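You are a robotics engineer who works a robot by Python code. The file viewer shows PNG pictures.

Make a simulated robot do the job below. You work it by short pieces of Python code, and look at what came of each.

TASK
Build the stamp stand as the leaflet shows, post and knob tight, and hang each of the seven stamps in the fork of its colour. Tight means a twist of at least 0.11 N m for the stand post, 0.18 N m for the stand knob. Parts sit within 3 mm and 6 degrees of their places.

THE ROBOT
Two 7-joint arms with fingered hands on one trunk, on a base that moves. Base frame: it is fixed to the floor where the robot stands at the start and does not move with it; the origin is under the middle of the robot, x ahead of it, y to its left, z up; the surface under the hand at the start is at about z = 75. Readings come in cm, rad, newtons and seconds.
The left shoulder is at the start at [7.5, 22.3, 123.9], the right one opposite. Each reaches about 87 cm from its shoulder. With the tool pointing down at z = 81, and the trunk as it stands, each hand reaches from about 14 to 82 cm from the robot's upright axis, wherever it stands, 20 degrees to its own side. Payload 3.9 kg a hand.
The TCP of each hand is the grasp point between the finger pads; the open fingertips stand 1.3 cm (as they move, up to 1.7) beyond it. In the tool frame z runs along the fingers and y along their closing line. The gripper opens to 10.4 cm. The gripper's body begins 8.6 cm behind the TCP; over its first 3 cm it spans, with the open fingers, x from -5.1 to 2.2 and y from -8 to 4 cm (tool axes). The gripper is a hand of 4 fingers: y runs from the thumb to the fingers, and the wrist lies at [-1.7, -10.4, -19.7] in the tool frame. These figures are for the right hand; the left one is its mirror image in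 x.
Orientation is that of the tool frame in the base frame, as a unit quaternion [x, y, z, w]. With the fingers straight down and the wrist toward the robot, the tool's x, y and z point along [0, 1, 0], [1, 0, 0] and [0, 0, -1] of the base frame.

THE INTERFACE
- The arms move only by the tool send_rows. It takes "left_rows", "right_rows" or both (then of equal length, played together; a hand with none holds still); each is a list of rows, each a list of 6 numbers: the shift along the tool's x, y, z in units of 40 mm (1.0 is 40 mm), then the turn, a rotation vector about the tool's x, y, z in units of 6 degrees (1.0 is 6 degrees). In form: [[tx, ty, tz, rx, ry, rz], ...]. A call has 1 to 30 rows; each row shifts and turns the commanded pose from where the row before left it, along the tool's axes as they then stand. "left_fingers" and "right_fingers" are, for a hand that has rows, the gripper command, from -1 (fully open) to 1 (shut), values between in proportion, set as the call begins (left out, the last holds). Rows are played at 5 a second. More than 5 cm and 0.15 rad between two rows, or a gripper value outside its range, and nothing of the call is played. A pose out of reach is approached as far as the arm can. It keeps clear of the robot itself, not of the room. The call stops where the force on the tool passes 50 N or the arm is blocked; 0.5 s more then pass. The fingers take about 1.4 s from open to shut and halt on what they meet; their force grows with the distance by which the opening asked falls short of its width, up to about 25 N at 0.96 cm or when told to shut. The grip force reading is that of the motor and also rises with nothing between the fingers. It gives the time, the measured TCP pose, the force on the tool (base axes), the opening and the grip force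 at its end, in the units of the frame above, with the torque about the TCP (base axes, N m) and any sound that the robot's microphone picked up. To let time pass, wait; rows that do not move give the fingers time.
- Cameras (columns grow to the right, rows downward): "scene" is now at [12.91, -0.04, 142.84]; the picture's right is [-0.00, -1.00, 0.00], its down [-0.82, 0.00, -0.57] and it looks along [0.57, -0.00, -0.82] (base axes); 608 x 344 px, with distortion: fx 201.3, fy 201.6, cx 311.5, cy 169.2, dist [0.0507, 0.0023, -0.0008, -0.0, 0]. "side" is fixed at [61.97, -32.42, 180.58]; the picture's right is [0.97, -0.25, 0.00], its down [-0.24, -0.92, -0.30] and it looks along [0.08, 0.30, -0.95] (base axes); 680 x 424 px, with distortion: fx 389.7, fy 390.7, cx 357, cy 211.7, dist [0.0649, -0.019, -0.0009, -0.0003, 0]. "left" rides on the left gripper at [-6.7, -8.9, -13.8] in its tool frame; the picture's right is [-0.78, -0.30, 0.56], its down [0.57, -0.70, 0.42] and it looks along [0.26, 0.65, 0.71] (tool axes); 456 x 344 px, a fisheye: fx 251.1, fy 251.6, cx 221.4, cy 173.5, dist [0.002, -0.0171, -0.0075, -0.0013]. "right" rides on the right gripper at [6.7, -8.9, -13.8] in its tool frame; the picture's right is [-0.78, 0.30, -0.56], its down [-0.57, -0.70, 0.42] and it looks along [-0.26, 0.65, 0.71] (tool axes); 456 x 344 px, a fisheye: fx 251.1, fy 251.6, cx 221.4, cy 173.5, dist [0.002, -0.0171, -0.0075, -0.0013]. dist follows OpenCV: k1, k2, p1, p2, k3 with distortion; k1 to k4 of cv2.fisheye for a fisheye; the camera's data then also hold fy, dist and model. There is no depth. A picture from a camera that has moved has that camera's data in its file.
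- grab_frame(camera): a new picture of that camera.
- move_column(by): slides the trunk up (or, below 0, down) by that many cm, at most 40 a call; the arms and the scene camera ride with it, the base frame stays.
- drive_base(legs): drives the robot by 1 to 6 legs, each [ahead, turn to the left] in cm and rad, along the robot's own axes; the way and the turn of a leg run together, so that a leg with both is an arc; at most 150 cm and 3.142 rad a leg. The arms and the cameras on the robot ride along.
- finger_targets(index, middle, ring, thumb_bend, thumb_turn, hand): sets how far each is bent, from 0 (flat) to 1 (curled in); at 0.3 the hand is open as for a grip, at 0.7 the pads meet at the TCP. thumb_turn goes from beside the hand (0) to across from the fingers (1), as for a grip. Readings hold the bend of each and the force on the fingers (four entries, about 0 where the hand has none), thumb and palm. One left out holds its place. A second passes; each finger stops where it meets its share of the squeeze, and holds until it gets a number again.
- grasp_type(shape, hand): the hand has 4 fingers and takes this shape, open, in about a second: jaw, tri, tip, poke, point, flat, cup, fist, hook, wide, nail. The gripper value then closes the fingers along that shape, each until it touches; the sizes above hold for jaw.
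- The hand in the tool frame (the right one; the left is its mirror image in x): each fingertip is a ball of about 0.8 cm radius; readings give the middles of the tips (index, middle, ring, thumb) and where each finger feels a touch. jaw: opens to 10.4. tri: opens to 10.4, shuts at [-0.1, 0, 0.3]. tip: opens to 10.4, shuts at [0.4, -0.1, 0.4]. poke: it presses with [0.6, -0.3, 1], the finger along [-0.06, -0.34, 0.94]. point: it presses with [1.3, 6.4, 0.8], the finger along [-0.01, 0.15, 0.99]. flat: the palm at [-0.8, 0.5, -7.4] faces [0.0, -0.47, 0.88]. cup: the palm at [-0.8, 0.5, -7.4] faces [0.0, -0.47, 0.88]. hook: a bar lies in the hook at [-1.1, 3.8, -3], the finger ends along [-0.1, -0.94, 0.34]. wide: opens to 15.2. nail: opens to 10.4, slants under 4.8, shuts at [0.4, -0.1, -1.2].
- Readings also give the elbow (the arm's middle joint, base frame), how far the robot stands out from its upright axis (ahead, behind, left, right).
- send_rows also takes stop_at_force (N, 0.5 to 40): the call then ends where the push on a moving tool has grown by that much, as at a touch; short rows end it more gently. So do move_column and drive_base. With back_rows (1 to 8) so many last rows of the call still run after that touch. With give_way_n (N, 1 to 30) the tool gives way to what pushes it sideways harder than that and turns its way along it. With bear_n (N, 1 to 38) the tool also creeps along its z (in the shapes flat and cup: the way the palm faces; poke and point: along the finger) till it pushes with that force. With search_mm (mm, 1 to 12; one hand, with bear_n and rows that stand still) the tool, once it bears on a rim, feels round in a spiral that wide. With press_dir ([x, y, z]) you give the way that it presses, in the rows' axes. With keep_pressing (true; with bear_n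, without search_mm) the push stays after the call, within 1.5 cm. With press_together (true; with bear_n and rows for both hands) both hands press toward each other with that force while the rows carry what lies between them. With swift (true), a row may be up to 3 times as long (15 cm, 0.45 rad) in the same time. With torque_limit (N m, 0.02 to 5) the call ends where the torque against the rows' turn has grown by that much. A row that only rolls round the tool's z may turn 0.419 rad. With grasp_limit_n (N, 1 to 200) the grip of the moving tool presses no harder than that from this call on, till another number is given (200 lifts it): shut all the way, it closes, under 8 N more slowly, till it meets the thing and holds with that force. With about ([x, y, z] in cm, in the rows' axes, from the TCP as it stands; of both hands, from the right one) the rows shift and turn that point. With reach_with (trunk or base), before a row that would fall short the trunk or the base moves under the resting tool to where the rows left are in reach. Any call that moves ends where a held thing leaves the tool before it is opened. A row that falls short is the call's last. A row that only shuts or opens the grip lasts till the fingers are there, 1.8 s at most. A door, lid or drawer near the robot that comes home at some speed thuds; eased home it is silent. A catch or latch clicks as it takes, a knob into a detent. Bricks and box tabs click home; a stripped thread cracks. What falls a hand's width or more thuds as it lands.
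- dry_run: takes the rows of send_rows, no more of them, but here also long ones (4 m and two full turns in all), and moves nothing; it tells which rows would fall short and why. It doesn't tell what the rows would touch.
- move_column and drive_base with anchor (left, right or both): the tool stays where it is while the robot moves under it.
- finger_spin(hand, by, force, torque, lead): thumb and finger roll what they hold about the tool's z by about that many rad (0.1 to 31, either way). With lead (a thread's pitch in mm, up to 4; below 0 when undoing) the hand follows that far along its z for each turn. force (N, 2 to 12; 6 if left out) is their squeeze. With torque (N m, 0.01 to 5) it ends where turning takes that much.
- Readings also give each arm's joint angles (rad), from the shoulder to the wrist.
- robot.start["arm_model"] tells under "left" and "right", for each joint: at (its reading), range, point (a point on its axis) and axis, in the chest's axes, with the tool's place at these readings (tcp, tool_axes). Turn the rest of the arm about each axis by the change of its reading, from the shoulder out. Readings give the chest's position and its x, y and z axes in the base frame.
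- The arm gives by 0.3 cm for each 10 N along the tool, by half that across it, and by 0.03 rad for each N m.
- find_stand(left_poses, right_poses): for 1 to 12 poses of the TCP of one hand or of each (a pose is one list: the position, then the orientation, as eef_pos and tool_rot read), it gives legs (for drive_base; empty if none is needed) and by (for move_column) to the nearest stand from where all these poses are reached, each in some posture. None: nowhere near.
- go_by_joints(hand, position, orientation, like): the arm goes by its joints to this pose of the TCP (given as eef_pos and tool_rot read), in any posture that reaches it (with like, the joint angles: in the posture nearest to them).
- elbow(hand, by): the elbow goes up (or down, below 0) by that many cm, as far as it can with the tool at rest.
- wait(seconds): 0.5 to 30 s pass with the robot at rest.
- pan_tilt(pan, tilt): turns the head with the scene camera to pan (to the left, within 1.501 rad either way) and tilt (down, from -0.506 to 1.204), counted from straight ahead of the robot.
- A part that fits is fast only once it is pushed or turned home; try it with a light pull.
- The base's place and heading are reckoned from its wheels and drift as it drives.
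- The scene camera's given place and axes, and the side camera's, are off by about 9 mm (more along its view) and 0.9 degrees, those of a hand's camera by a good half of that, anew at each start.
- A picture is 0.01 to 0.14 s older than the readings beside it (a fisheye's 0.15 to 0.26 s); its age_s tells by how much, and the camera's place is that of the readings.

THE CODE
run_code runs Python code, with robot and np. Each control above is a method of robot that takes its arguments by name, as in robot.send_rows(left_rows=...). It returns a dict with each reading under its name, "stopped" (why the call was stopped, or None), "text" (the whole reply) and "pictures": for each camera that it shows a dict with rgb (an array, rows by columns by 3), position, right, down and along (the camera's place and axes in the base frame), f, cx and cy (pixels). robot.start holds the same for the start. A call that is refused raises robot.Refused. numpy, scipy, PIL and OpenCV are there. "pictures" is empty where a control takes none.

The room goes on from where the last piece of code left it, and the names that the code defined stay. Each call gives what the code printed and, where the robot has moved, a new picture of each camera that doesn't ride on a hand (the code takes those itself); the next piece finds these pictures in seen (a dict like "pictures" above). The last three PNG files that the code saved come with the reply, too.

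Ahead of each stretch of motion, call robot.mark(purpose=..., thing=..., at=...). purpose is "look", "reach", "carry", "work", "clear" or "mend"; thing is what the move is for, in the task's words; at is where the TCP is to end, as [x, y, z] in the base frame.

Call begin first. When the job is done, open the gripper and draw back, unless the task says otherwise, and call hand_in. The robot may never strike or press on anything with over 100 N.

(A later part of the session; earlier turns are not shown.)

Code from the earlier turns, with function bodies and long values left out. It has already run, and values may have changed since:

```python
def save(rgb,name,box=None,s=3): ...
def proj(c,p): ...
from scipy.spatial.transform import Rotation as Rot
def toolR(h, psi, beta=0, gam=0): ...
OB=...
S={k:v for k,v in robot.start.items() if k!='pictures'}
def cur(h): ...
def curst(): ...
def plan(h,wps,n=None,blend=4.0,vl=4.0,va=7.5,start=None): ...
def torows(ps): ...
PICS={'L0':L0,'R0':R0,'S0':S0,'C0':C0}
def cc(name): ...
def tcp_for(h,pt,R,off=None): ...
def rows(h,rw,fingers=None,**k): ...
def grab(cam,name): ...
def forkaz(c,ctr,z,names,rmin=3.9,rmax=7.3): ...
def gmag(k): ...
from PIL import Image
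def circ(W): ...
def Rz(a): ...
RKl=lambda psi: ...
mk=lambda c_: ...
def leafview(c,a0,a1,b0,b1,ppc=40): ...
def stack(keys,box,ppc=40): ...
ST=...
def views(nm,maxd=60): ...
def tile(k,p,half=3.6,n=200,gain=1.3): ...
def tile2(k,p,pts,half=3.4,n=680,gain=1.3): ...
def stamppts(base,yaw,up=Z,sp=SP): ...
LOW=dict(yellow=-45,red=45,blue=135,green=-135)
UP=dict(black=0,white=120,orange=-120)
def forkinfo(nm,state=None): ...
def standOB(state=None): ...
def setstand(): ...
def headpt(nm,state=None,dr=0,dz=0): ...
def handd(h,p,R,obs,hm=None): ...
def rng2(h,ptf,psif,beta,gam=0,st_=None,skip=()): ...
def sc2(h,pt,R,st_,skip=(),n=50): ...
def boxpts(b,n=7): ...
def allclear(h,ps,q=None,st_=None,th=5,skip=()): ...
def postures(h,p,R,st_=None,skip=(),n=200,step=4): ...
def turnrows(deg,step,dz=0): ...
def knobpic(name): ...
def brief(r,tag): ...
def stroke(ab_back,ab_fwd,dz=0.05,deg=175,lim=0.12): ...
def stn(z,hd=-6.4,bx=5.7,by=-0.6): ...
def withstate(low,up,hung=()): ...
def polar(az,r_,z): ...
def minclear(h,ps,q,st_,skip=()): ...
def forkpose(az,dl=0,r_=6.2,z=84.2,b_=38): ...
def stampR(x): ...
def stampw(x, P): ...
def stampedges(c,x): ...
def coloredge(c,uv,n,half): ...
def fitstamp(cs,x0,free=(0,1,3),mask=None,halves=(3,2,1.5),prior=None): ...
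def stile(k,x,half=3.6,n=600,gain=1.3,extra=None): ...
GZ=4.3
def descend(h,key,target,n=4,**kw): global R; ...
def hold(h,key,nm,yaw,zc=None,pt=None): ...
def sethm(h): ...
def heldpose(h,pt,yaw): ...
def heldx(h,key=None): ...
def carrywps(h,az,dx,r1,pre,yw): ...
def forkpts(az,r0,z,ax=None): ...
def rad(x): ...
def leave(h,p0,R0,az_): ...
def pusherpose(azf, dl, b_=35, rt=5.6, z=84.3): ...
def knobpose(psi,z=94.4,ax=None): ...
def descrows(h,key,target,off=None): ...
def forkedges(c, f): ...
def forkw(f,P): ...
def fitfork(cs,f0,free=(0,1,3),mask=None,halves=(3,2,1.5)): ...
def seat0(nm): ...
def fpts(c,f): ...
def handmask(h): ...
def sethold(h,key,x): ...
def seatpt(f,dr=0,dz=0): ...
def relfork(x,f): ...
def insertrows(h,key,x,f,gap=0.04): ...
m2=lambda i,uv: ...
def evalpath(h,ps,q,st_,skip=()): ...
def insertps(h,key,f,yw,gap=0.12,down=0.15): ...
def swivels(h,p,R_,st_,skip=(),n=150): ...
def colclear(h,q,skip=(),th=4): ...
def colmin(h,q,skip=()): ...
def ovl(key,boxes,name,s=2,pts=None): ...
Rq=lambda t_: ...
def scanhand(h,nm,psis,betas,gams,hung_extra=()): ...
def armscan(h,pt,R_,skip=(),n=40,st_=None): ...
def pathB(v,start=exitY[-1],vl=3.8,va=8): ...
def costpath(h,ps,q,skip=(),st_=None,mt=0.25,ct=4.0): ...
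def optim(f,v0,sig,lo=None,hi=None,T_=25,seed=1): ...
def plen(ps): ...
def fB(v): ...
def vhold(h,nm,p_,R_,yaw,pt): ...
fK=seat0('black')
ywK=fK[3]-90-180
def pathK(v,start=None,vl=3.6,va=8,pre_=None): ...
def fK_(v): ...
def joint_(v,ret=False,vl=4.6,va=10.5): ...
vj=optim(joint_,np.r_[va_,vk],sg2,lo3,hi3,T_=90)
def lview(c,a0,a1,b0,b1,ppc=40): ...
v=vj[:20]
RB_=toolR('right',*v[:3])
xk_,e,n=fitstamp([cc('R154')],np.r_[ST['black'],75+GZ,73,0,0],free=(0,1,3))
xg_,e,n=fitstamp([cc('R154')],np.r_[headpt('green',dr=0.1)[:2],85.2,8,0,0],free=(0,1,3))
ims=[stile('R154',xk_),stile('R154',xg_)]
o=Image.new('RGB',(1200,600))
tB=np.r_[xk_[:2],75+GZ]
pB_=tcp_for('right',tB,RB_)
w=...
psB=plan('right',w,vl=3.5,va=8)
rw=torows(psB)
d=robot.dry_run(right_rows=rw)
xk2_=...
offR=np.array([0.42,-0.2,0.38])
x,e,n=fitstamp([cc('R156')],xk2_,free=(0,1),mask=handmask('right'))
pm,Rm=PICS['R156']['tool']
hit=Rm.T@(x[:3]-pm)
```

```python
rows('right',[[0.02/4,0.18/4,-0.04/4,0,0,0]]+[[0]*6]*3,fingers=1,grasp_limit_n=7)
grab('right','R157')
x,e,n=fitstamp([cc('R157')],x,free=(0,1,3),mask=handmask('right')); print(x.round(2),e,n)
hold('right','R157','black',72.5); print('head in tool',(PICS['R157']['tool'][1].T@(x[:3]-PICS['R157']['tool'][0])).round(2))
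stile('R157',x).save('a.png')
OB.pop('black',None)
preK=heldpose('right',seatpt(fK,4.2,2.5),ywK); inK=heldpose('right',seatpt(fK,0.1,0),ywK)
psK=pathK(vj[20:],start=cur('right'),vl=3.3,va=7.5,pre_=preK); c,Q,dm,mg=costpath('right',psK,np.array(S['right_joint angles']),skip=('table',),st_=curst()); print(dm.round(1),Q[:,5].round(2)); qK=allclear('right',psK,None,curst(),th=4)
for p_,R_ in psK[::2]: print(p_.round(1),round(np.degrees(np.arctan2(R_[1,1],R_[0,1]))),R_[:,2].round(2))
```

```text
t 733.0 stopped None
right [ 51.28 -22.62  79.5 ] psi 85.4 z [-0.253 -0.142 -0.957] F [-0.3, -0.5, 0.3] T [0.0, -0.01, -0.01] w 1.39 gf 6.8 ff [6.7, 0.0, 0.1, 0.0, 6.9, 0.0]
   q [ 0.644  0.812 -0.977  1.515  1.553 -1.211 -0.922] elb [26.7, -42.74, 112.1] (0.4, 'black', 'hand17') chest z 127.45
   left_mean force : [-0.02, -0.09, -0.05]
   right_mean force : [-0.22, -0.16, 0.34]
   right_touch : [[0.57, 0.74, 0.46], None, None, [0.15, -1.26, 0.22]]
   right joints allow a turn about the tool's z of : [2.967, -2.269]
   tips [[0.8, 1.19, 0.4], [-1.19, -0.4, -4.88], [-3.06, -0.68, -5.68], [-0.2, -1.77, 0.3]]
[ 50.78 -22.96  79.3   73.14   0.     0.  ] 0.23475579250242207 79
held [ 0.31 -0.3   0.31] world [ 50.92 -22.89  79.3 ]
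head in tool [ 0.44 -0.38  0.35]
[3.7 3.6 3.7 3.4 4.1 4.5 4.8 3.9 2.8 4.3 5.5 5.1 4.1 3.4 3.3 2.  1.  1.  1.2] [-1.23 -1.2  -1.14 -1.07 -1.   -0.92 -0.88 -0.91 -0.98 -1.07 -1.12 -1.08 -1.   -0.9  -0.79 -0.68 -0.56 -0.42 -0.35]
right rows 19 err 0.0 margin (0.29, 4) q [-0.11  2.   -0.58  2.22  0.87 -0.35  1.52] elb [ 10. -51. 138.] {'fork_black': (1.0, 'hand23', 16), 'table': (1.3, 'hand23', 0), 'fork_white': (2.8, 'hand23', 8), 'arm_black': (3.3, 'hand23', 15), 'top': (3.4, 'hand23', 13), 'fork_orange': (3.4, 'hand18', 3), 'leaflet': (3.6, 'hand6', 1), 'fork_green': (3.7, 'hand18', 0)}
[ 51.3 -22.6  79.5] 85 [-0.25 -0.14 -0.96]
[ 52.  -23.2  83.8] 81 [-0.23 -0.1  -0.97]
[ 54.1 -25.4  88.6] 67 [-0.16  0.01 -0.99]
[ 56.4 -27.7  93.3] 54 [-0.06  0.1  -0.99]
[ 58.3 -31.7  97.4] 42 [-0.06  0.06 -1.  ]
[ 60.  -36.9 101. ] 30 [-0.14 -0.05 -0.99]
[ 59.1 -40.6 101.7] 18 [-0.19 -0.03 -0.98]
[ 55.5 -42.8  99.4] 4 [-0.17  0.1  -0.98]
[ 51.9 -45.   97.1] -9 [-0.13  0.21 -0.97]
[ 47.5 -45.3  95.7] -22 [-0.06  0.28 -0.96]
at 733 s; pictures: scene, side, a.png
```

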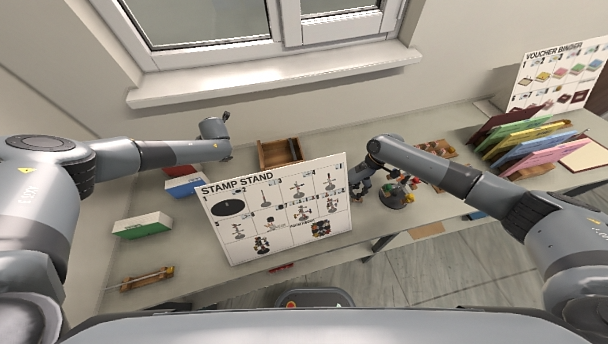

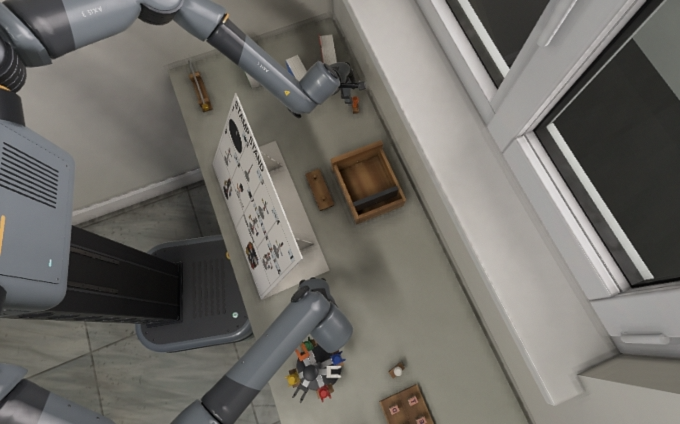

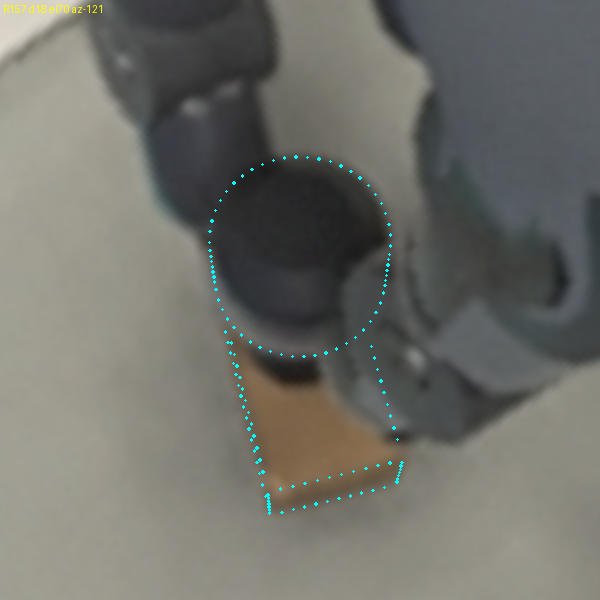

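```python
sethold('right','R157',np.r_[x[:3],72.8,0,0])
preK=heldpose('right',seatpt(fK,4.0,1.2),ywK); st0_=cur('right'); vv=vj[20:]
w=[(st0_[0]+[0,0.2,3],st0_[1]),(np.array([57.7,-28,95.5]),toolR('right',*vv[3:6])),(np.array([61.5,-39.5,101.5]),toolR('right',*vv[9:12])),(preK[0]+[4.5,-4.2,1.5],Rz(9)@preK[1]),(preK[0]+[-0.4,-1.3,0.1],preK[1]),preK]
psK=plan('right',w,vl=3.2,va=7.5,blend=2.5); c,Q,dm,mg=costpath('right',psK,np.array(S['right_joint angles']),skip=('table',),st_=curst()); print(dm.round(1),Q[:,5].round(2)); qK=allclear('right',psK,None,curst(),th=4)
rw=torows(psK); d=robot.dry_run(right_rows=rw); print(d['text'][:60])
```

```text
[3.7 3.6 3.9 3.7 4.5 5.2 5.5 4.7 2.8 3.3 4.6 4.4 4.  4.4 4.5 3.7 3.3 2.5 2.1 1.4] [-1.23 -1.21 -1.15 -1.08 -1.01 -0.93 -0.88 -0.91 -0.97 -1.05 -1.11 -1.09 -1.01 -0.92 -0.82 -0.71 -0.6  -0.47 -0.37 -0.4 ]
right rows 20 err 0.0 margin (0.31, 4) q [-0.13  1.93 -0.56  2.2   0.84 -0.4   1.5 ] elb [  9. -51. 136.] {'table': (1.2, 'hand23', 0), 'fork_black': (1.4, 'hand24', 19), 'fork_white': (2.8, 'hand23', 8), 'leaflet': (3.6, 'hand6', 1), 'fork_green': (3.7, 'hand18', 0), 'fork_orange': (3.7, 'hand18', 3)}
every row is in reach
right fingertips at the last pose, as
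at 733 s; pictures: scene, side
```

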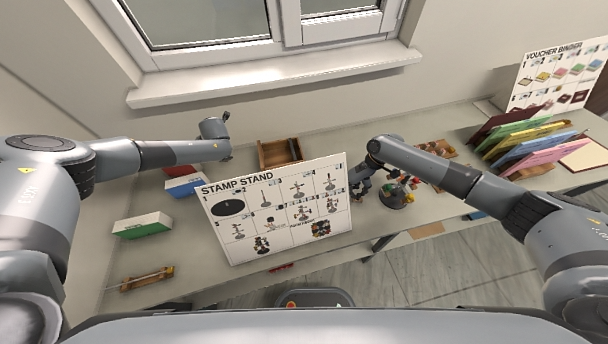

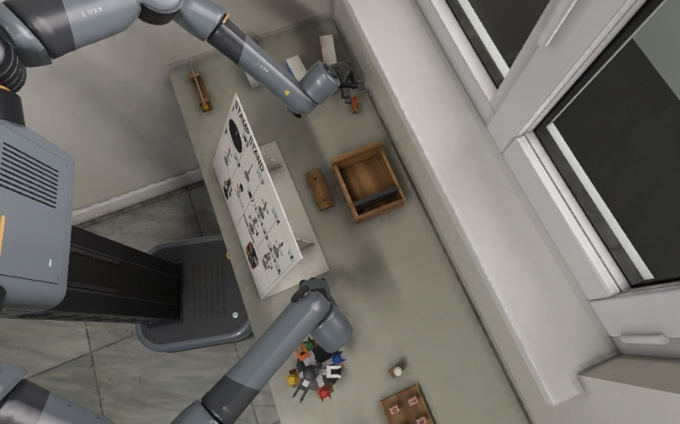

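```python
w[1]=(np.array([58.5,-27.5,96.3]),w[1][1]); psK=plan('right',w,vl=3.2,va=7.5,blend=2.5); allclear('right',psK,None,curst(),th=3.5)
robot.mark(purpose='carry',thing='black stamp',at=[float(a) for a in inK[0].round(1)])
rows('right',torows(psK)); grab('right','R158'); save(PICS['R158']['rgb'],'b.png',s=2)
fK1,e,n=fitfork([cc('R158')],fK); print('fork',fK1.round(2),e,n,fK.round(2))
x0=heldx('right','R158'); x,e,n=fitstamp([cc('R158')],x0,free=(0,1,3,4,5),mask=handmask('right'),prior=[0.15,0.15,0.1,4,4,4]); print(x0.round(2),x.round(2),e,n,relfork(x,fK1))
stile('R158',x,half=5.5,n=800,gain=1.6,extra=fpts(cc('R158'),fK1)).save('a.png')
```

```text
right rows 20 err 0.0 margin (0.31, 4) q [-0.13  1.93 -0.57  2.2   0.84 -0.4   1.5 ] elb [  9. -51. 136.] {'table': (1.2, 'hand23', 0), 'fork_black': (1.4, 'hand24', 19), 'fork_white': (3.4, 'hand23', 8)}
t 737.7 stopped None
right [ 46.29 -44.23  94.34] psi -24.7 z [-0.045  0.292 -0.956] F [0.4, -1.1, -1.0] T [0.0, -0.01, 0.02] w 1.32 gf 6.6 ff [7.7, 0.0, 0.0, 0.0, 7.9, 0.0]
   q [-0.122  1.923 -0.579  2.199  0.833 -0.394  1.506] elb [8.99, -51.31, 135.47] (1.3, 'fork_black', 'hand24') chest z 127.45
   right_touch : [[0.64, 0.68, 0.46], None, None, [0.18, -1.18, 0.32]]
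   right joints allow a turn about the tool's z of : [2.094, -0.175]
   tips [[0.8, 1.19, 0.4], [-1.14, -0.32, -5.74], [-2.95, -0.4, -6.3], [-0.04, -1.91, 0.3]]
fork [ 48.47 -40.9   92.2  225.78] 0.275639519810149 28 [ 48.39 -40.75  92.2  232.8 ]
[ 46.01 -43.74  94.09 -37.31   0.2   -0.13] [ 46.07 -43.73  94.09 -37.4    0.92   2.45] 0.12606196407275091 91 [3.73 0.2  1.09]
at 738 s; pictures: scene, side, b.png, a.png
```

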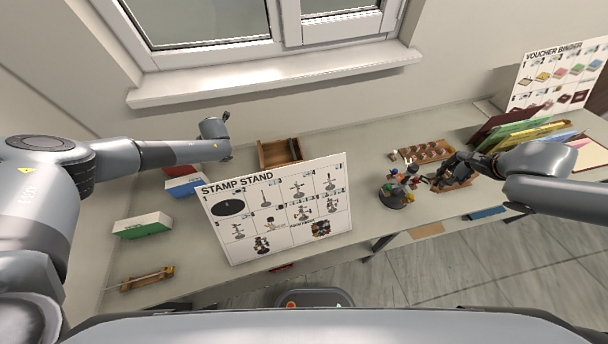

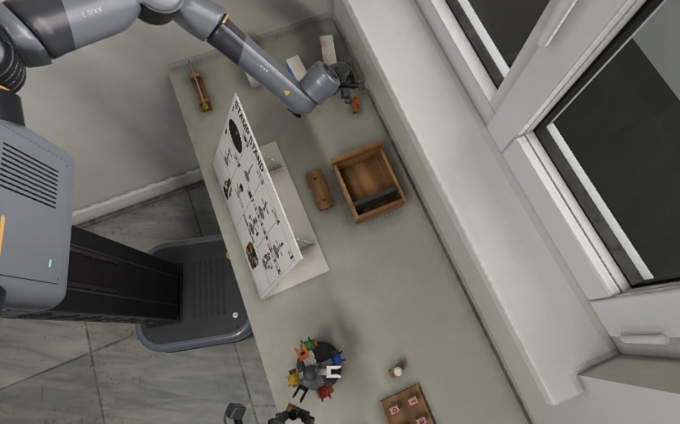

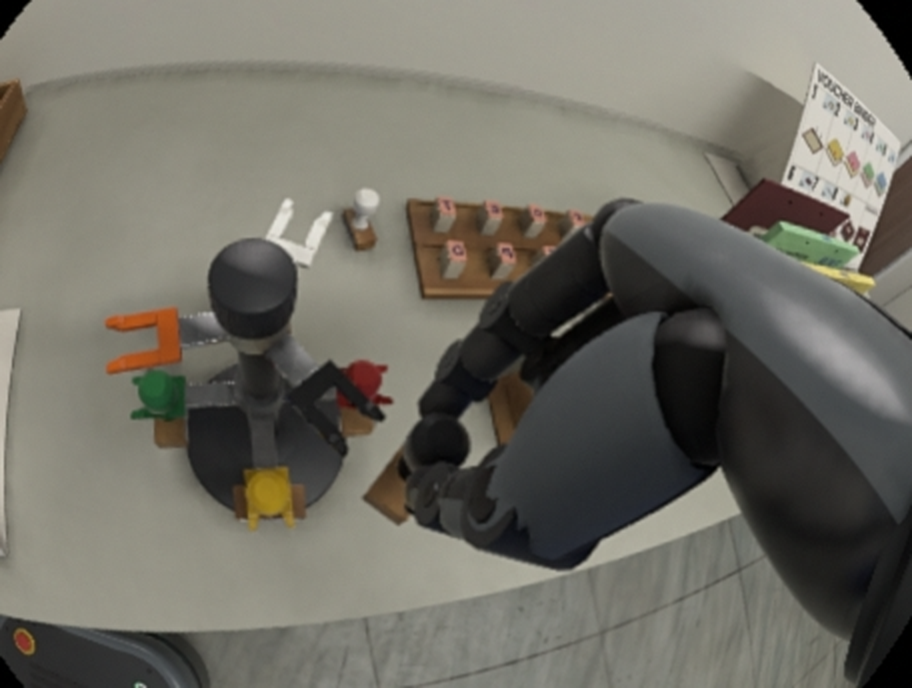

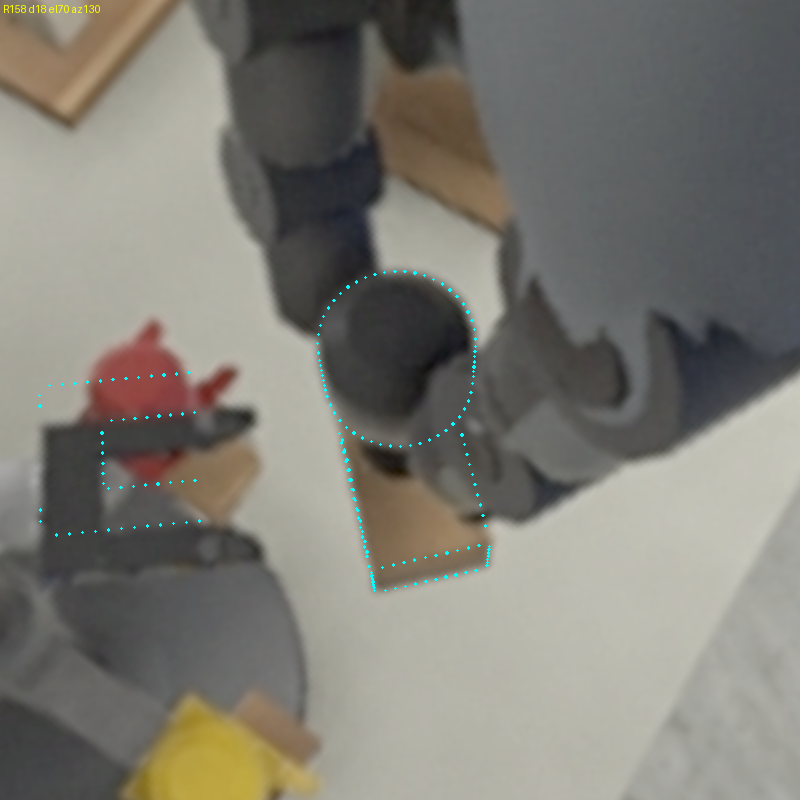

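```python
c=cc('R158'); ims=[]; FF={}
for nm,dxy in (('black',(-0.33,0.25)),('orange',(0,0)),('white',(0,0))):
    best_=None
    for dx in np.arange(-0.5,0.51,0.25):
        for dy in np.arange(-0.5,0.51,0.25):
            f0=seat0(nm); f0[:2]+=(dx,dy)
            try: f_,e,n=fitfork([c],f0,halves=(2.5,2,1.5))
            except Exception: continue
            if abs(f_[3]-f0[3])<8 and (best_ is None or n/(e+0.25)>best_[0]): best_=(n/(e+0.25),f_,e,n)
    FF[nm]=best_[1]; print(nm,best_[1].round(2),round(best_[2],2),best_[3],(best_[1]-seat0(nm)).round(2))
    ims.append(tile2('R158',best_[1][:3],fpts(c,best_[1]),2.6,420,1.6))
o=Image.new('RGB',(1260,420)); [o.paste(im,(420*i,0)) for i,im in enumerate(ims)]; o.save('a.png')
```

```text
black [ 48.05 -40.48  92.2  224.8 ] 0.18 46 [-0.34  0.27  0.   -8.  ]
orange [ 49.97 -33.15  92.2  105.51] 0.18 50 [ 0.66  0.38  0.   -7.29]
white [ 55.37 -38.48  92.2  347.71] 0.35 44 [ 0.27 -0.56  0.   -5.09]
at 738 s; pictures: a.png
```

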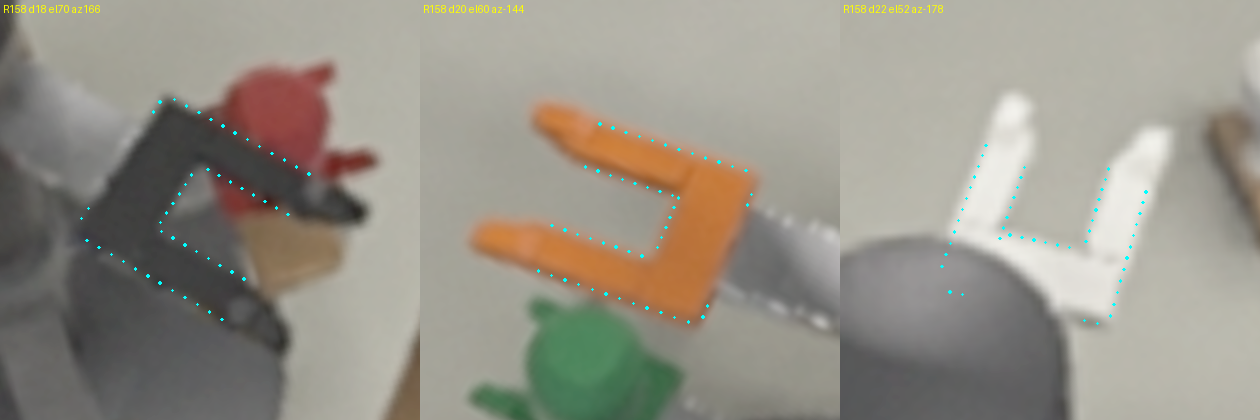

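```python
def searchfork(c,nm,dazs=(-9,-6,-3,0,3),zz=None):
    best_=None; a,r_,z=forkinfo(nm)
    for da in dazs:
        for dx,dy in ((0,0),(.2,0),(-.2,0),(0,.2),(0,-.2)):
            f0=np.r_[polar(a+da,r_+0.1,z if zz is None else zz),a+da]; f0[:2]+=(dx,dy)
            try: f_,e,n=fitfork([c],f0,halves=(2.5,2,1.5))
            except Exception: continue
            if abs(f_[3]-a)<14 and (best_ is None or n/(e+0.25)>best_[0]): best_=(n/(e+0.25),f_,e,n)
    return best_
ks=[k for k in PICS if k[0] in 'LR' and k[1:].isdigit() and int(k[1:])>=126]
for k in ks:
    c=cc(k); f0=seat0('orange'); v_=np.array(c['position'])-f0[:3]; dist=np.linalg.norm(v_)
    if dist>36 or (-v_)@np.array(c['along'])<0.45*dist: continue
    o_=[]
    for nm in ('orange','black','white'):
        uv=np.array(proj(c,np.array([seat0(nm)[:3]]))).reshape(-1)
        if not(15<uv[0]<440 and 15<uv[1]<330): continue
        b_=searchfork(c,nm)
        if b_ and b_[3]>=38 and b_[2]<0.35: o_.append('%s az %.1f pos-az %.1f r %.2f (%.2f,%d)'%(nm[:3],b_[1][3],rad(b_[1])[1],rad(b_[1])[0],b_[2],b_[3]))
    print(k,round(dist),' | '.join(o_))
```

```text
R126 17 
R128 27 
L128 19 whi az 345.1 pos-az 0.9 r 4.32 (0.28,38)
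L129 13 
L130 12 
L131 12 
R132 27 
R133 21 
R134 21 
R135 18 ora az 107.0 pos-az 107.8 r 4.21 (0.21,50) | bla az 228.6 pos-az 229.1 r 4.47 (0.13,49)
R136 17 ora az 104.1 pos-az 104.6 r 4.29 (0.23,50) | bla az 224.7 pos-az 225.4 r 4.43 (0.19,50)
R138 23 ora az 104.5 pos-az 104.9 r 4.30 (0.09,42) | bla az 227.4 pos-az 225.3 r 4.28 (0.14,43)
L139 19 ora az 105.1 pos-az 102.4 r 4.12 (0.23,50) | bla az 226.2 pos-az 230.1 r 4.34 (0.22,50)
R139 23 ora az 103.1 pos-az 104.5 r 4.33 (0.14,41) | bla az 225.7 pos-az 225.4 r 4.26 (0.18,44)
L140 13 ora az 106.0 pos-az 104.7 r 4.03 (0.18,50) | bla az 225.4 pos-az 229.8 r 4.45 (0.15,50)
R140 23 ora az 103.8 pos-az 104.6 r 4.32 (0.17,42) | bla az 225.4 pos-az 225.8 r 4.27 (0.18,45)
L141 12 ora az 105.8 pos-az 104.9 r 4.31 (0.33,50) | bla az 227.1 pos-az 227.1 r 4.36 (0.25,47)
R141 23 ora az 102.9 pos-az 104.6 r 4.38 (0.18,43) | bla az 225.1 pos-az 225.5 r 4.28 (0.20,44)
L142 12 ora az 105.8 pos-az 104.6 r 4.34 (0.31,50) | bla az 228.2 pos-az 227.1 r 4.33 (0.25,41)
R142 23 ora az 102.9 pos-az 104.6 r 4.39 (0.13,42) | bla az 225.4 pos-az 225.5 r 4.26 (0.20,45)
L143 12 ora az 105.8 pos-az 104.6 r 4.33 (0.30,50) | bla az 226.1 pos-az 227.2 r 4.33 (0.32,50)
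R143 23 ora az 102.3 pos-az 104.6 r 4.39 (0.08,42) | bla az 225.6 pos-az 225.5 r 4.26 (0.23,46)
R150 16 ora az 105.7 pos-az 105.0 r 4.49 (0.09,50) | bla az 225.9 pos-az 224.5 r 4.22 (0.17,49)
R151 14 ora az 105.7 pos-az 102.6 r 4.28 (0.03,50) | bla az 225.8 pos-az 227.6 r 4.11 (0.18,50)
R152 12 ora az 105.8 pos-az 103.6 r 4.36 (0.33,50)
R153 11 ora az 105.6 pos-az 105.0 r 4.40 (0.20,50) | bla az 226.6 pos-az 225.7 r 4.29 (0.23,49)
R154 23 ora az 104.6 pos-az 104.1 r 3.64 (0.27,50) | bla az 242.9 pos-az 234.3 r 4.57 (0.19,44) | whi az 354.4 pos-az 333.0 r 4.00 (0.20,43)
R158 19 ora az 105.1 pos-az 102.8 r 4.36 (0.17,50) | bla az 224.7 pos-az 226.9 r 4.21 (0.16,46) | whi az 347.4 pos-az 346.3 r 4.56 (0.32,43)
at 738 s; pictures: none, as the robot has not moved
```

```python
print(LOW,UP)
print([ (k,) [0] for k in PICS if k[1:].isdigit() and int(k[1:])>=85])
for k in PICS:
    if k[0] in 'LR' and k[1:].isdigit() and int(k[1:])>=85:
        c=PICS[k]; p_,R_=c['tool']; print(k,p_.round(1),round(np.degrees(np.arctan2(R_[1,1],R_[0,1]))),end=' ; ')
```

```text
{'yellow': -45, 'red': 45, 'blue': 135, 'green': -135} {'black': 0, 'white': 120, 'orange': -120}
['L85', 'R85', 'L86', 'R86', 'L87', 'R87', 'L88', 'R88', 'L89', 'R89', 'R90', 'R91', 'R92', 'R93', 'R94', 'R95', 'R96', 'S97', 'C97', 'R97', 'L97', 'L98', 'R98', 'L99', 'L100', 'L101', 'R101', 'L102', 'R102', 'L103', 'R103', 'S104', 'C104', 'R105', 'L105', 'R106', 'R107', 'R108', 'S108', 'R109', 'R110', 'R111', 'R112', 'R113', 'L113', 'R114', 'L114', 'L115', 'L116', 'R117', 'L117', 'R118', 'L118', 'R119', 'L119', 'R120', 'L120', 'R121', 'L121', 'R122', 'R123', 'R124', 'L124', 'R125', 'R126', 'L127', 'R128', 'L128', 'L129', 'L130', 'L131', 'R132', 'L132', 'S132', 'R133', 'L133', 'R134', 'L134', 'R135', 'R136', 'L137', 'L138',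 'R138', 'L139', 'R139', 'L140', 'R140', 'L141', 'R141', 'L142', 'R142', 'L143', 'R143', 'R144', 'L144', 'R145', 'R146', 'R147', 'R148', 'R149', 'L149', 'R150', 'L150', 'R151', 'R152', 'R153', 'R154', 'R155', 'R156', 'R157', 'R158']
L85 [ 51.  -35.9  98.8] -92 ; R85 [ 52.  -52.9  95.9] 0 ; L86 [ 50.9 -35.9  98.5] -92 ; R86 [ 52.  -52.9  95.9] 0 ; L87 [ 50.9 -35.8  98.2] -92 ; R87 [ 52.  -52.9  95.9] 0 ; L88 [ 50.8 -35.9  90.8] -92 ; R88 [ 52.  -52.9  95.9] 0 ; L89 [64.8 18.3 86.4] -108 ; R89 [ 71.6 -14.1  80. ] 62 ; R90 [ 71.2 -14.1  76.6] 62 ; R91 [ 71.1 -14.1  76.5] 62 ; R92 [ 71.3 -14.2  79.5] 62 ; R93 [ 50.6 -36.2  98.4] 34 ; R94 [ 51.  -36.3  96.7] 37 ; R95 [ 50.8 -36.3  94.3] 36 ; R96 [ 50.8 -36.2  93.4] 36 ; R97 [ 50.8 -36.2  93.4] 36 ; L97 [64.8 18.3 86.4] -108 ; L98 [65.1 18.3 80.3] -138 ; R98 [ 52.  -53.1  95.8] 0 ; L99 [65.1 18.3 76.5] -138 ; L100 [65.2 18.3 76.6] -138 ; L101 [ 50.9 -36.1  98.4] -42 ; R101 [ 51.9 -53.1  95.7] 0 ; L102 [ 50.8 -36.1  95.6] -42 ; R102 [ 51.9 -53.2  95.7] 0 ; L103 [ 50.6 -35.6  95.5] -112 ; R103 [ 51.9 -53.2  95.7] 0 ; R105 [ 50.9 -35.7  98.6] 120 ; L105 [63.7 29.  98.6] -15 ; R106 [ 50.9 -35.9  94.9] 120 ; R107 [ 51.  -35.8  94.9] -55 ; R108 [ 51.  -35.9  94.7] 50 ; R109 [ 51.3 -36.2  94.9] 49 ; R110 [ 51.4 -36.2  94.8] 49 ; R111 [ 51.5 -36.1  94.6] 26 ; R112 [ 51.4 -36.1  94.6] 20 ; R113 [ 53.2 -47.6  90.3] 9 ; L113 [63.7 28.9 98.6] -15 ; R114 [ 52.5 -42.4  84.5] 8 ; L114 [60.  28.9 82.5] 13 ; L115 [59.5 27.9 79.5] 13 ; L116 [59.3 27.9 79.5] 13 ; R117 [ 52.5 -42.4  84.5] 8 ; L117 [ 49.9 -26.7  92.3] 15 ; R118 [ 52.5 -42.4  84.5] 8 ; L118 [ 50.2 -27.6  86.1] 15 ; R119 [ 52.5 -42.4  84.5] 8 ; L119 [ 50.8 -30.4  85.7] 15 ; R120 [ 52.5 -42.3  84.5] 8 ; L120 [ 50.7 -30.4  85.4] 15 ; R121 [ 52.5 -42.4  84.5] 8 ; L121 [73.1 22.4 82.5]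 14 ; R122 [ 51.2 -42.5  84.2] 2 ; R123 [ 51.6 -35.7  98. ] 119 ; R124 [ 51.9 -35.8  94.6] 118 ; L124 [73.1 22.  79.5] 14 ; R125 [ 51.8 -36.   94.8] 118 ; R126 [ 51.6 -37.6  94.9] 28 ; L127 [73.  21.9 79.5] 14 ; R128 [ 52.  -41.5  99.4] 118 ; L128 [ 49.5 -28.   92.2] 12 ; L129 [ 49.8 -29.2  85.9] 14 ; L130 [ 50.3 -31.8  85.6] 14 ; L131 [ 50.3 -31.8  85.4] 14 ; R132 [ 52.1 -41.5  99.4] 118 ; L132 [65.9 19.6 99.1] 6 ; R133 [ 50.9 -37.5  94.7] 118 ; L133 [46.3 35.4 83. ] 1 ; R134 [ 51.  -37.5  95.1] 118 ; L134 [46.3 35.1 79.1] 1 ; R135 [ 51.  -37.3  94.8] 28 ; R136 [ 51.  -37.3  94.8] 19 ; L137 [46.4 34.9 79.4] 1 ; L138 [46.4 34.9 79.4] 1 ; R138 [ 54.  -50.1  92.8] 5 ; L139 [ 50.  -28.1  92.3] 3 ; R139 [ 54.  -50.1  92.8] 5 ; L140 [ 50.3 -28.8  85.4] 3 ; R140 [ 54.  -50.1  92.8] 5 ; L141 [ 50.3 -31.5  85.5] 7 ; R141 [ 54.  -50.1  92.8] 5 ; L142 [ 50.2 -31.4  85.2] 7 ; R142 [ 54.  -50.1  92.8] 5 ; L143 [ 50.2 -31.4  85.2] 7 ; R143 [ 54.  -50.1  92.8] 5 ; R144 [ 84.3 -33.4 100.1] -87 ; L144 [ 67.9  30.8 109.8] 54 ; R145 [ 84.2 -33.5  84.4] -87 ; R146 [ 86.9 -33.3  79.2] -87 ; R147 [ 86.9 -33.3  79.2] -87 ; R148 [ 83.6 -33.1  83.8] -87 ; R149 [ 83.6 -33.1 103.1] -87 ; L149 [ 67.9  30.8 113. ] 53 ; R150 [ 41.  -39.5  87.4] -70 ; L150 [76.4 31.2 83.2] 76 ; R151 [ 42.8 -38.7  85.4] -71 ; R152 [ 45.1 -38.5  85.3] -72 ; R153 [ 45.1 -38.5  85.1] -72 ; R154 [ 40.3 -26.   87.3] -67 ; R155 [ 51.4 -22.5  82.7] 85 ; R156 [ 51.4 -22.8  79.5] 85 ; R157 [ 51.3 -22.6  79.5] 85 ; R158 [ 46.2 -44.4  94.3] -25 ;
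at 738 s; pictures: none, as the robot has not moved
```

```python
def anyfork(c,nm,ctr):
    z=84.3 if nm in LOW else 92.2; r_=5.35 if nm in LOW else 4.35
    o=forkaz(c,np.array(ctr),z,[nm],rmin=r_-1.5,rmax=r_+2.0)
    if nm not in o or o[nm][2]<2.0: return None
    a=o[nm][0]; best_=None
    for da in (-3,0,3):
        for dr in (-0.25,0,0.25):
            f0=np.r_[np.array(ctr)[:2]+Rz(a+da)[:2,0]*(r_+dr),z,a+da]
            try: f_,e,n=fitfork([c],f0,halves=(2.5,2,1.5))
            except Exception: continue
            if abs(f_[3]-a)<14 and (best_ is None or n/(e+0.25)>best_[0]): best_=(n/(e+0.25),f_,e,n)
    return best_
for k in PICS:
    if not(k[0] in 'LR' and k[1:].isdigit() and int(k[1:])>=95): continue
    c=cc(k); i=int(k[1:]); ctr_=(50.9,-36.0) if i<108 else ((51.5,-36.1) if i<126 else (51,-37.4))
    v_=np.array(c['position'])-np.r_[ctr_,88]; dist=np.linalg.norm(v_)
    if dist>36 or (-v_)@np.array(c['along'])<0.45*dist: continue
    o_=[]
    for nm in ('orange','yellow','green','blue','red'):
        try: b_=anyfork(c,nm,ctr_)
        except Exception as e: b_=None
        if b_ and b_[3]>=40 and b_[2]<0.36: o_.append('%s %.1f (%.2f,%d)'%(nm[:3],(b_[1][3]-(LOW.get(nm,None) if nm in LOW else UP[nm]))%360,b_[2],b_[3]))
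    print(k,round(dist),' | '.join(o_))
```

```text
R95 22 yel 82.5 (0.10,50) | blu 81.6 (0.16,50) | red 81.7 (0.20,50)
R96 21 yel 81.3 (0.19,50) | gre 81.6 (0.14,48) | blu 81.9 (0.08,50) | red 81.5 (0.19,50)
R97 21 yel 81.6 (0.19,50) | gre 81.5 (0.15,48) | blu 81.9 (0.08,50) | red 81.7 (0.19,50)
R98 29 ora 80.5 (0.04,50) | yel 82.1 (0.05,50) | gre 81.2 (0.07,50) | blu 82.1 (0.18,50) | red 79.9 (0.33,40)
L101 26 gre 82.9 (0.15,50) | blu 82.6 (0.20,50) | red 82.8 (0.10,50)
R101 29 ora 80.3 (0.05,50) | yel 82.5 (0.08,50) | gre 81.7 (0.06,50) | blu 82.2 (0.18,50)
L102 24 gre 82.4 (0.20,50) | blu 82.3 (0.10,50) | red 82.3 (0.10,50)
R102 29 ora 81.3 (0.05,50) | yel 82.6 (0.10,50) | gre 81.5 (0.04,50) | blu 81.5 (0.16,50)
L103 24 yel 81.7 (0.07,50) | blu 81.4 (0.18,50) | red 81.4 (0.22,50)
R103 29 ora 80.7 (0.06,50) | yel 81.8 (0.08,50) | gre 82.3 (0.04,50) | blu 82.6 (0.16,50)
R105 25 ora 80.7 (0.19,50) | gre 82.3 (0.18,50) | blu 82.3 (0.18,50)
R106 22 ora 80.4 (0.20,50) | gre 82.4 (0.09,50) | blu 82.8 (0.21,50)
R107 22 yel 80.6 (0.13,50) | gre 81.2 (0.17,50) | blu 82.5 (0.22,41) | red 81.2 (0.14,50)
R108 22 gre 63.8 (0.18,50) | blu 65.6 (0.15,50) | red 64.4 (0.08,50)
R109 22 gre 63.6 (0.20,50) | blu 64.4 (0.07,50) | red 64.6 (0.11,50)
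R110 22 gre 63.9 (0.19,50) | blu 65.0 (0.21,50) | red 64.4 (0.20,50)
R111 22 gre 53.8 (0.20,50) | blu 54.4 (0.18,50) | red 53.3 (0.16,50)
R112 22 gre 55.1 (0.20,50) | blu 55.4 (0.18,50) | red 54.5 (0.14,50)
R113 23 ora 44.5 (0.12,50) | yel 57.2 (0.26,48) | gre 53.3 (0.24,50) | blu 53.3 (0.08,50) | red 52.9 (0.09,50)
R114 16 ora 44.8 (0.32,49) | yel 53.9 (0.19,48) | gre 53.1 (0.30,50) | blu 53.7 (0.21,50) | red 53.2 (0.25,49)
R117 16 ora 44.4 (0.35,50) | yel 53.7 (0.18,49) | gre 53.0 (0.30,50) | blu 53.6 (0.23,50) | red 52.6 (0.18,49)
L117 24 ora 45.7 (0.17,44) | yel 54.4 (0.19,50) | gre 52.7 (0.19,50) | blu 53.0 (0.05,50) | red 53.4 (0.08,50)
R118 16 ora 44.4 (0.35,50) | yel 54.0 (0.20,49) | gre 53.0 (0.28,50) | blu 53.7 (0.23,50) | red 53.0 (0.11,50)
L118 19 ora 47.6 (0.23,42) | yel 52.7 (0.19,50) | blu 53.2 (0.06,50) | red 53.5 (0.20,50)
R119 16 ora 44.4 (0.34,50) | yel 53.1 (0.17,50) | gre 52.8 (0.33,50) | blu 53.1 (0.20,50) | red 48.7 (0.30,40)
L119 17 ora 45.6 (0.27,47) | yel 51.1 (0.22,50) | gre 53.1 (0.31,50) | blu 53.0 (0.28,50)
R120 16 ora 43.1 (0.30,48) | yel 53.1 (0.17,49) | gre 51.8 (0.31,50) | blu 52.7 (0.25,50)
L120 17 ora 45.6 (0.29,48) | yel 49.5 (0.16,48) | gre 52.5 (0.29,50) | blu 52.6 (0.27,50)
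R121 16 ora 44.6 (0.35,50) | yel 52.5 (0.21,50) | gre 52.3 (0.30,50) | blu 52.9 (0.24,50)
R122 16 ora 43.7 (0.26,50) | yel 51.8 (0.24,50) | gre 51.1 (0.31,50) | blu 51.2 (0.17,50)
R123 25 ora 44.6 (0.19,50) | yel 53.1 (0.06,50) | gre 52.4 (0.19,48) | blu 52.2 (0.18,50)
R124 22 ora 46.7 (0.16,46) | yel 47.5 (0.19,50) | gre 50.7 (0.35,50) | blu 51.4 (0.20,50)
R125 22 ora 52.0 (0.26,50) | yel 58.8 (0.14,46) | gre 58.9 (0.24,50) | blu 58.8 (0.09,50)
R126 22 ora 318.5 (0.20,50) | yel 324.0 (0.11,48) | gre 324.6 (0.25,50) | blu 324.6 (0.15,50)
R128 28 ora 317.5 (0.06,50) | yel 325.1 (0.27,50) | gre 324.8 (0.10,50)
L128 25 ora 318.7 (0.20,50) | gre 324.5 (0.15,50) | blu 325.5 (0.08,50) | red 328.1 (0.31,47)
L129 19 ora 318.4 (0.25,49) | yel 325.0 (0.16,50) | gre 323.7 (0.19,50) | blu 325.0 (0.15,50)
L130 18 ora 318.3 (0.33,50) | gre 324.4 (0.14,50)
L131 17 ora 318.2 (0.33,49) | gre 324.1 (0.17,50)
R132 28 ora 317.7 (0.06,50) | yel 325.0 (0.28,50) | gre 324.6 (0.10,50) | red 325.5 (0.34,41)
R133 22 ora 318.6 (0.18,50) | yel 324.7 (0.26,50) | gre 324.9 (0.16,50)
R134 22 ora 317.4 (0.27,50) | yel 324.7 (0.30,50) | gre 324.2 (0.23,50)
R135 22 yel 234.8 (0.21,50) | gre 234.4 (0.15,50)
R136 22 yel 233.2 (0.20,50) | gre 232.7 (0.16,50) | blu 238.0 (0.31,41)
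R138 24 ora 224.4 (0.07,42) | yel 232.5 (0.11,50)
L139 24 ora 225.2 (0.24,50) | yel 233.6 (0.08,49) | gre 232.8 (0.15,50)
R139 24 ora 223.2 (0.15,42) | yel 232.7 (0.05,50)
L140 19 ora 226.0 (0.25,50) | yel 232.8 (0.07,50) | gre 233.3 (0.13,50)
R140 24 ora 223.9 (0.17,42) | yel 232.4 (0.05,50)
L141 17 yel 233.6 (0.21,50)
R141 24 ora 224.1 (0.13,42) | yel 232.4 (0.06,50)
L142 17 yel 233.5 (0.19,50)
R142 24 ora 223.9 (0.15,41) | yel 232.5 (0.04,50)
L143 17 yel 233.6 (0.21,50) | red 233.3 (0.35,40)
R143 24 ora 222.4 (0.10,42) | yel 232.4 (0.10,50)
R150 21 yel 233.1 (0.29,50)
R151 18 yel 233.3 (0.21,50)
R152 16 
R153 16 
R154 28 ora 224.8 (0.25,50) | gre 231.8 (0.32,40)
R158 23 ora 225.7 (0.19,50)
at 738 s; pictures: none, as the robot has not moved
```

```python
withstate(232.8,225.3,['red','blue','green','yellow'])
fK=FF['black'].copy(); fK[3]=225.3; ywK=fK[3]-270; print(relfork(x,fK))
sethold('right','R158',x)
tg=heldpose('right',seatpt(fK,2.7,0.5),ywK)
ps_=plan('right',[(heldpose('right',seatpt(fK,3.3,0.75),ywK)[0],Rot.from_matrix([tg[1],tg[1],PICS['R158']['tool'][1]]).mean().as_matrix()),tg],vl=0.7,va=3,blend=0.5,start=PICS['R158']['tool']); allclear('right',ps_,None,curst(),th=3)
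rows('right',torows(ps_)); grab('right','R159')
f0=fK.copy(); f0[:3]+=PICS['R159']['tool'][0]-tg[0]; f0[2]=92.2
fK1,e,n=fitfork([cc('R159')],f0,halves=(2,1.5,1.5)); print('fork',fK1.round(2),e,n)
x0=heldx('right','R159'); x,e,n=fitstamp([cc('R159')],x0,free=(0,1,3,4,5),mask=handmask('right'),prior=[0.15,0.15,0.1,4,4,4]); print(x0.round(2),x.round(2),e,n,relfork(x,fK1))
stile('R159',x,half=4.5,n=800,gain=1.6,extra=fpts(cc('R159'),fK1)).save('a.png')
```

```text
[3.73 0.83 1.09]
right rows 4 err 0.0 margin (0.28, 4) q [-0.17  1.89 -0.58  2.24  0.5  -0.49  1.88] elb [  9. -52. 135.] {'fork_black': (0.4, 'hand21', 3)}
t 739.0 stopped None
right [ 46.12 -42.98  93.73] psi -31.9 z [ 0.027  0.274 -0.961] F [0.1, -0.5, 0.0] T [-0.04, 0.02, 0.01] w 1.24 gf 7.0 ff [7.1, 0.0, 0.0, 0.0, 7.1, 0.0]
   q [-0.162  1.892 -0.588  2.236  0.515 -0.483  1.874] elb [9.12, -51.44, 135.04] (0.5, 'fork_black', 'hand21') chest z 127.44
   right_touch : [[0.61, 0.72, 0.4], None, None, [0.16, -1.22, 0.24]]
   right joints allow a turn about the tool's z of : [1.92, -6.283]
   tips [[0.8, 1.19, 0.4], [-1.14, -0.32, -5.74], [-2.95, -0.4, -6.3], [-0.12, -1.79, 0.35]]
fork [ 47.96 -40.41  92.2  225.39] 0.18036724672786908 49
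[ 46.07 -42.48  93.51 -44.65   0.03   0.21] [ 46.05 -42.49  93.51 -42.74  -0.65  -0.71] 0.1265538779740969 88 [2.83 0.12 0.51]
at 739 s; pictures: scene, side, a.png
```

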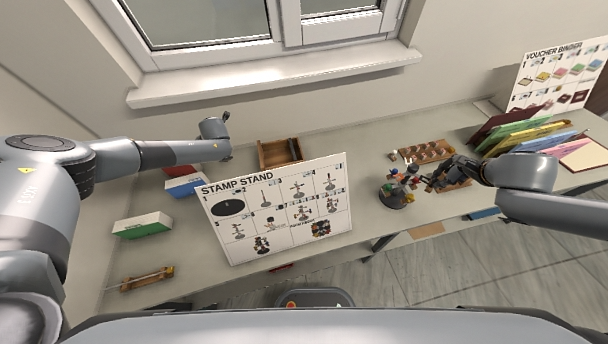

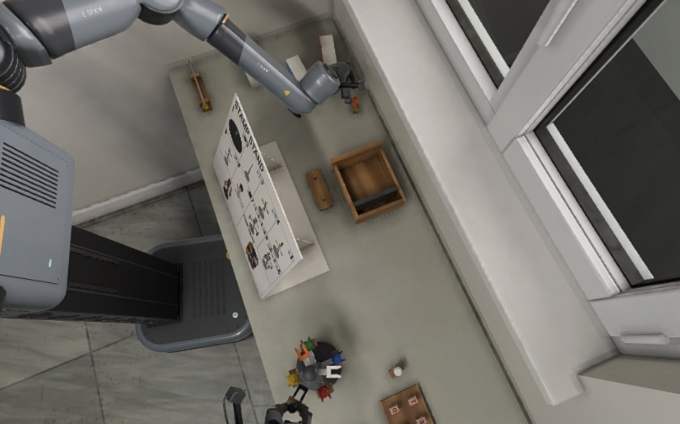

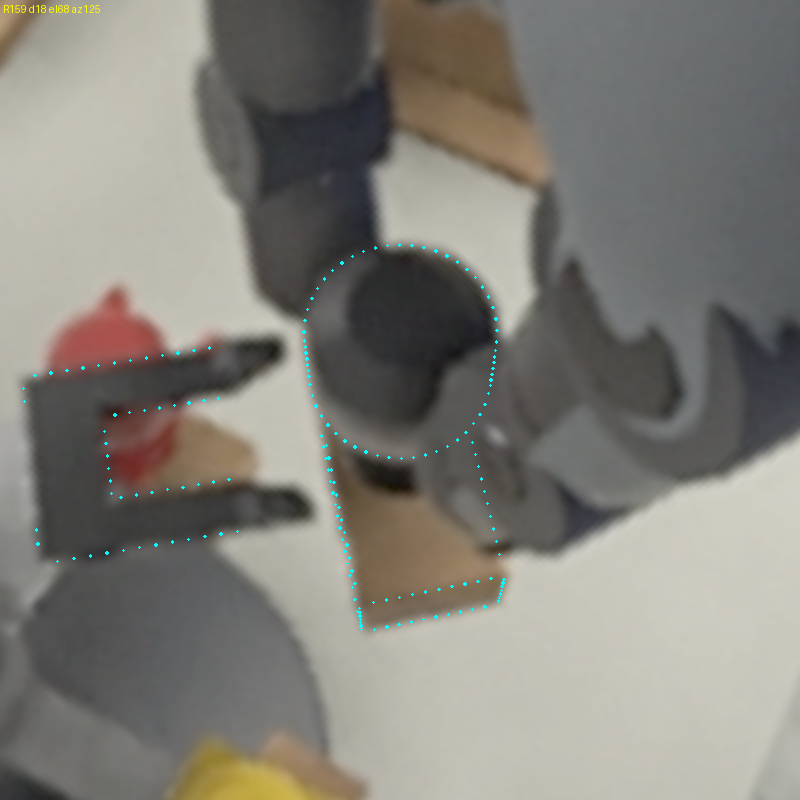

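```python
sethold('right','R159',np.r_[x[:3],-43.4,-0.4,-0.5]); fK=fK1.copy(); ywK=fK[3]-270
ps_=insertps('right','R159',fK,ywK,gap=0.18); print(len(ps_))
r=rows('right',torows(ps_),stop_at_force=2.0); grab('right','R160')
x0=heldx('right','R160'); x,e,n=fitstamp([cc('R160')],x0,free=(0,1,3,4,5),mask=handmask('right'),prior=[0.15,0.15,0.1,4,4,4]); print(x0.round(2),x.round(2),e,n,relfork(x,fK),rad(x))
fo,e,n=fitfork([cc('R160')],np.r_[polar(105.3,4.35,92.2),105.3],halves=(2.5,2,1.5)); print('orange fork',fo.round(2),e,n)
stile('R160',x,half=4.5,n=800,gain=1.6,extra=fpts(cc('R160'),fK)).save('a.png'); save(PICS['R160']['rgb'],'b.png',s=2)
```

```text
15
t 742.1 stopped stopped in row 13 (right hand): the force on the tool changed by as much as was asked; the commanded pose now lies on the row's line, as far along as the tool got
right [ 48.04 -41.22  93.2 ] psi -33.0 z [ 0.023  0.273 -0.962] F [0.4, 0.7, 1.2] T [-0.02, -0.03, 0.01] w 1.13 gf 7.4 ff [7.7, 0.0, 0.0, 0.1, 7.5, 0.0]
   q [-0.056  1.728 -0.602  2.238  0.599 -0.661  1.735] elb [9.05, -52.24, 130.33] (-0.1, 'fork_black', 'hand20') chest z 127.44
   right_touch : [[0.61, 0.83, 0.48], None, None, [0.15, -1.05, 0.24]]
   right joints allow a turn about the tool's z of : [1.92, -0.524]
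   stopped in row 13 (right hand) : the force on the tool changed by as much as was asked; the commanded pose now lies on the row's line, as far along as the tool got
   tips [[0.78, 1.33, 0.46], [-1.14, -0.32, -5.74], [-2.95, -0.4, -6.3], [0.0, -1.74, 0.29]]
[ 47.93 -40.63  93.06 -44.44  -0.38   0.03] [ 48.01 -40.63  93.06 -44.28  -0.77   2.28] 0.17456384437438108 76 [0.18 0.16 0.06] (np.float64(4.358447515209314), np.float64(227.87680521420032))
orange fork [ 49.8  -33.21  92.2  106.02] 0.25427463856797566 50
at 742 s; pictures: scene, side, a.png, b.png
```

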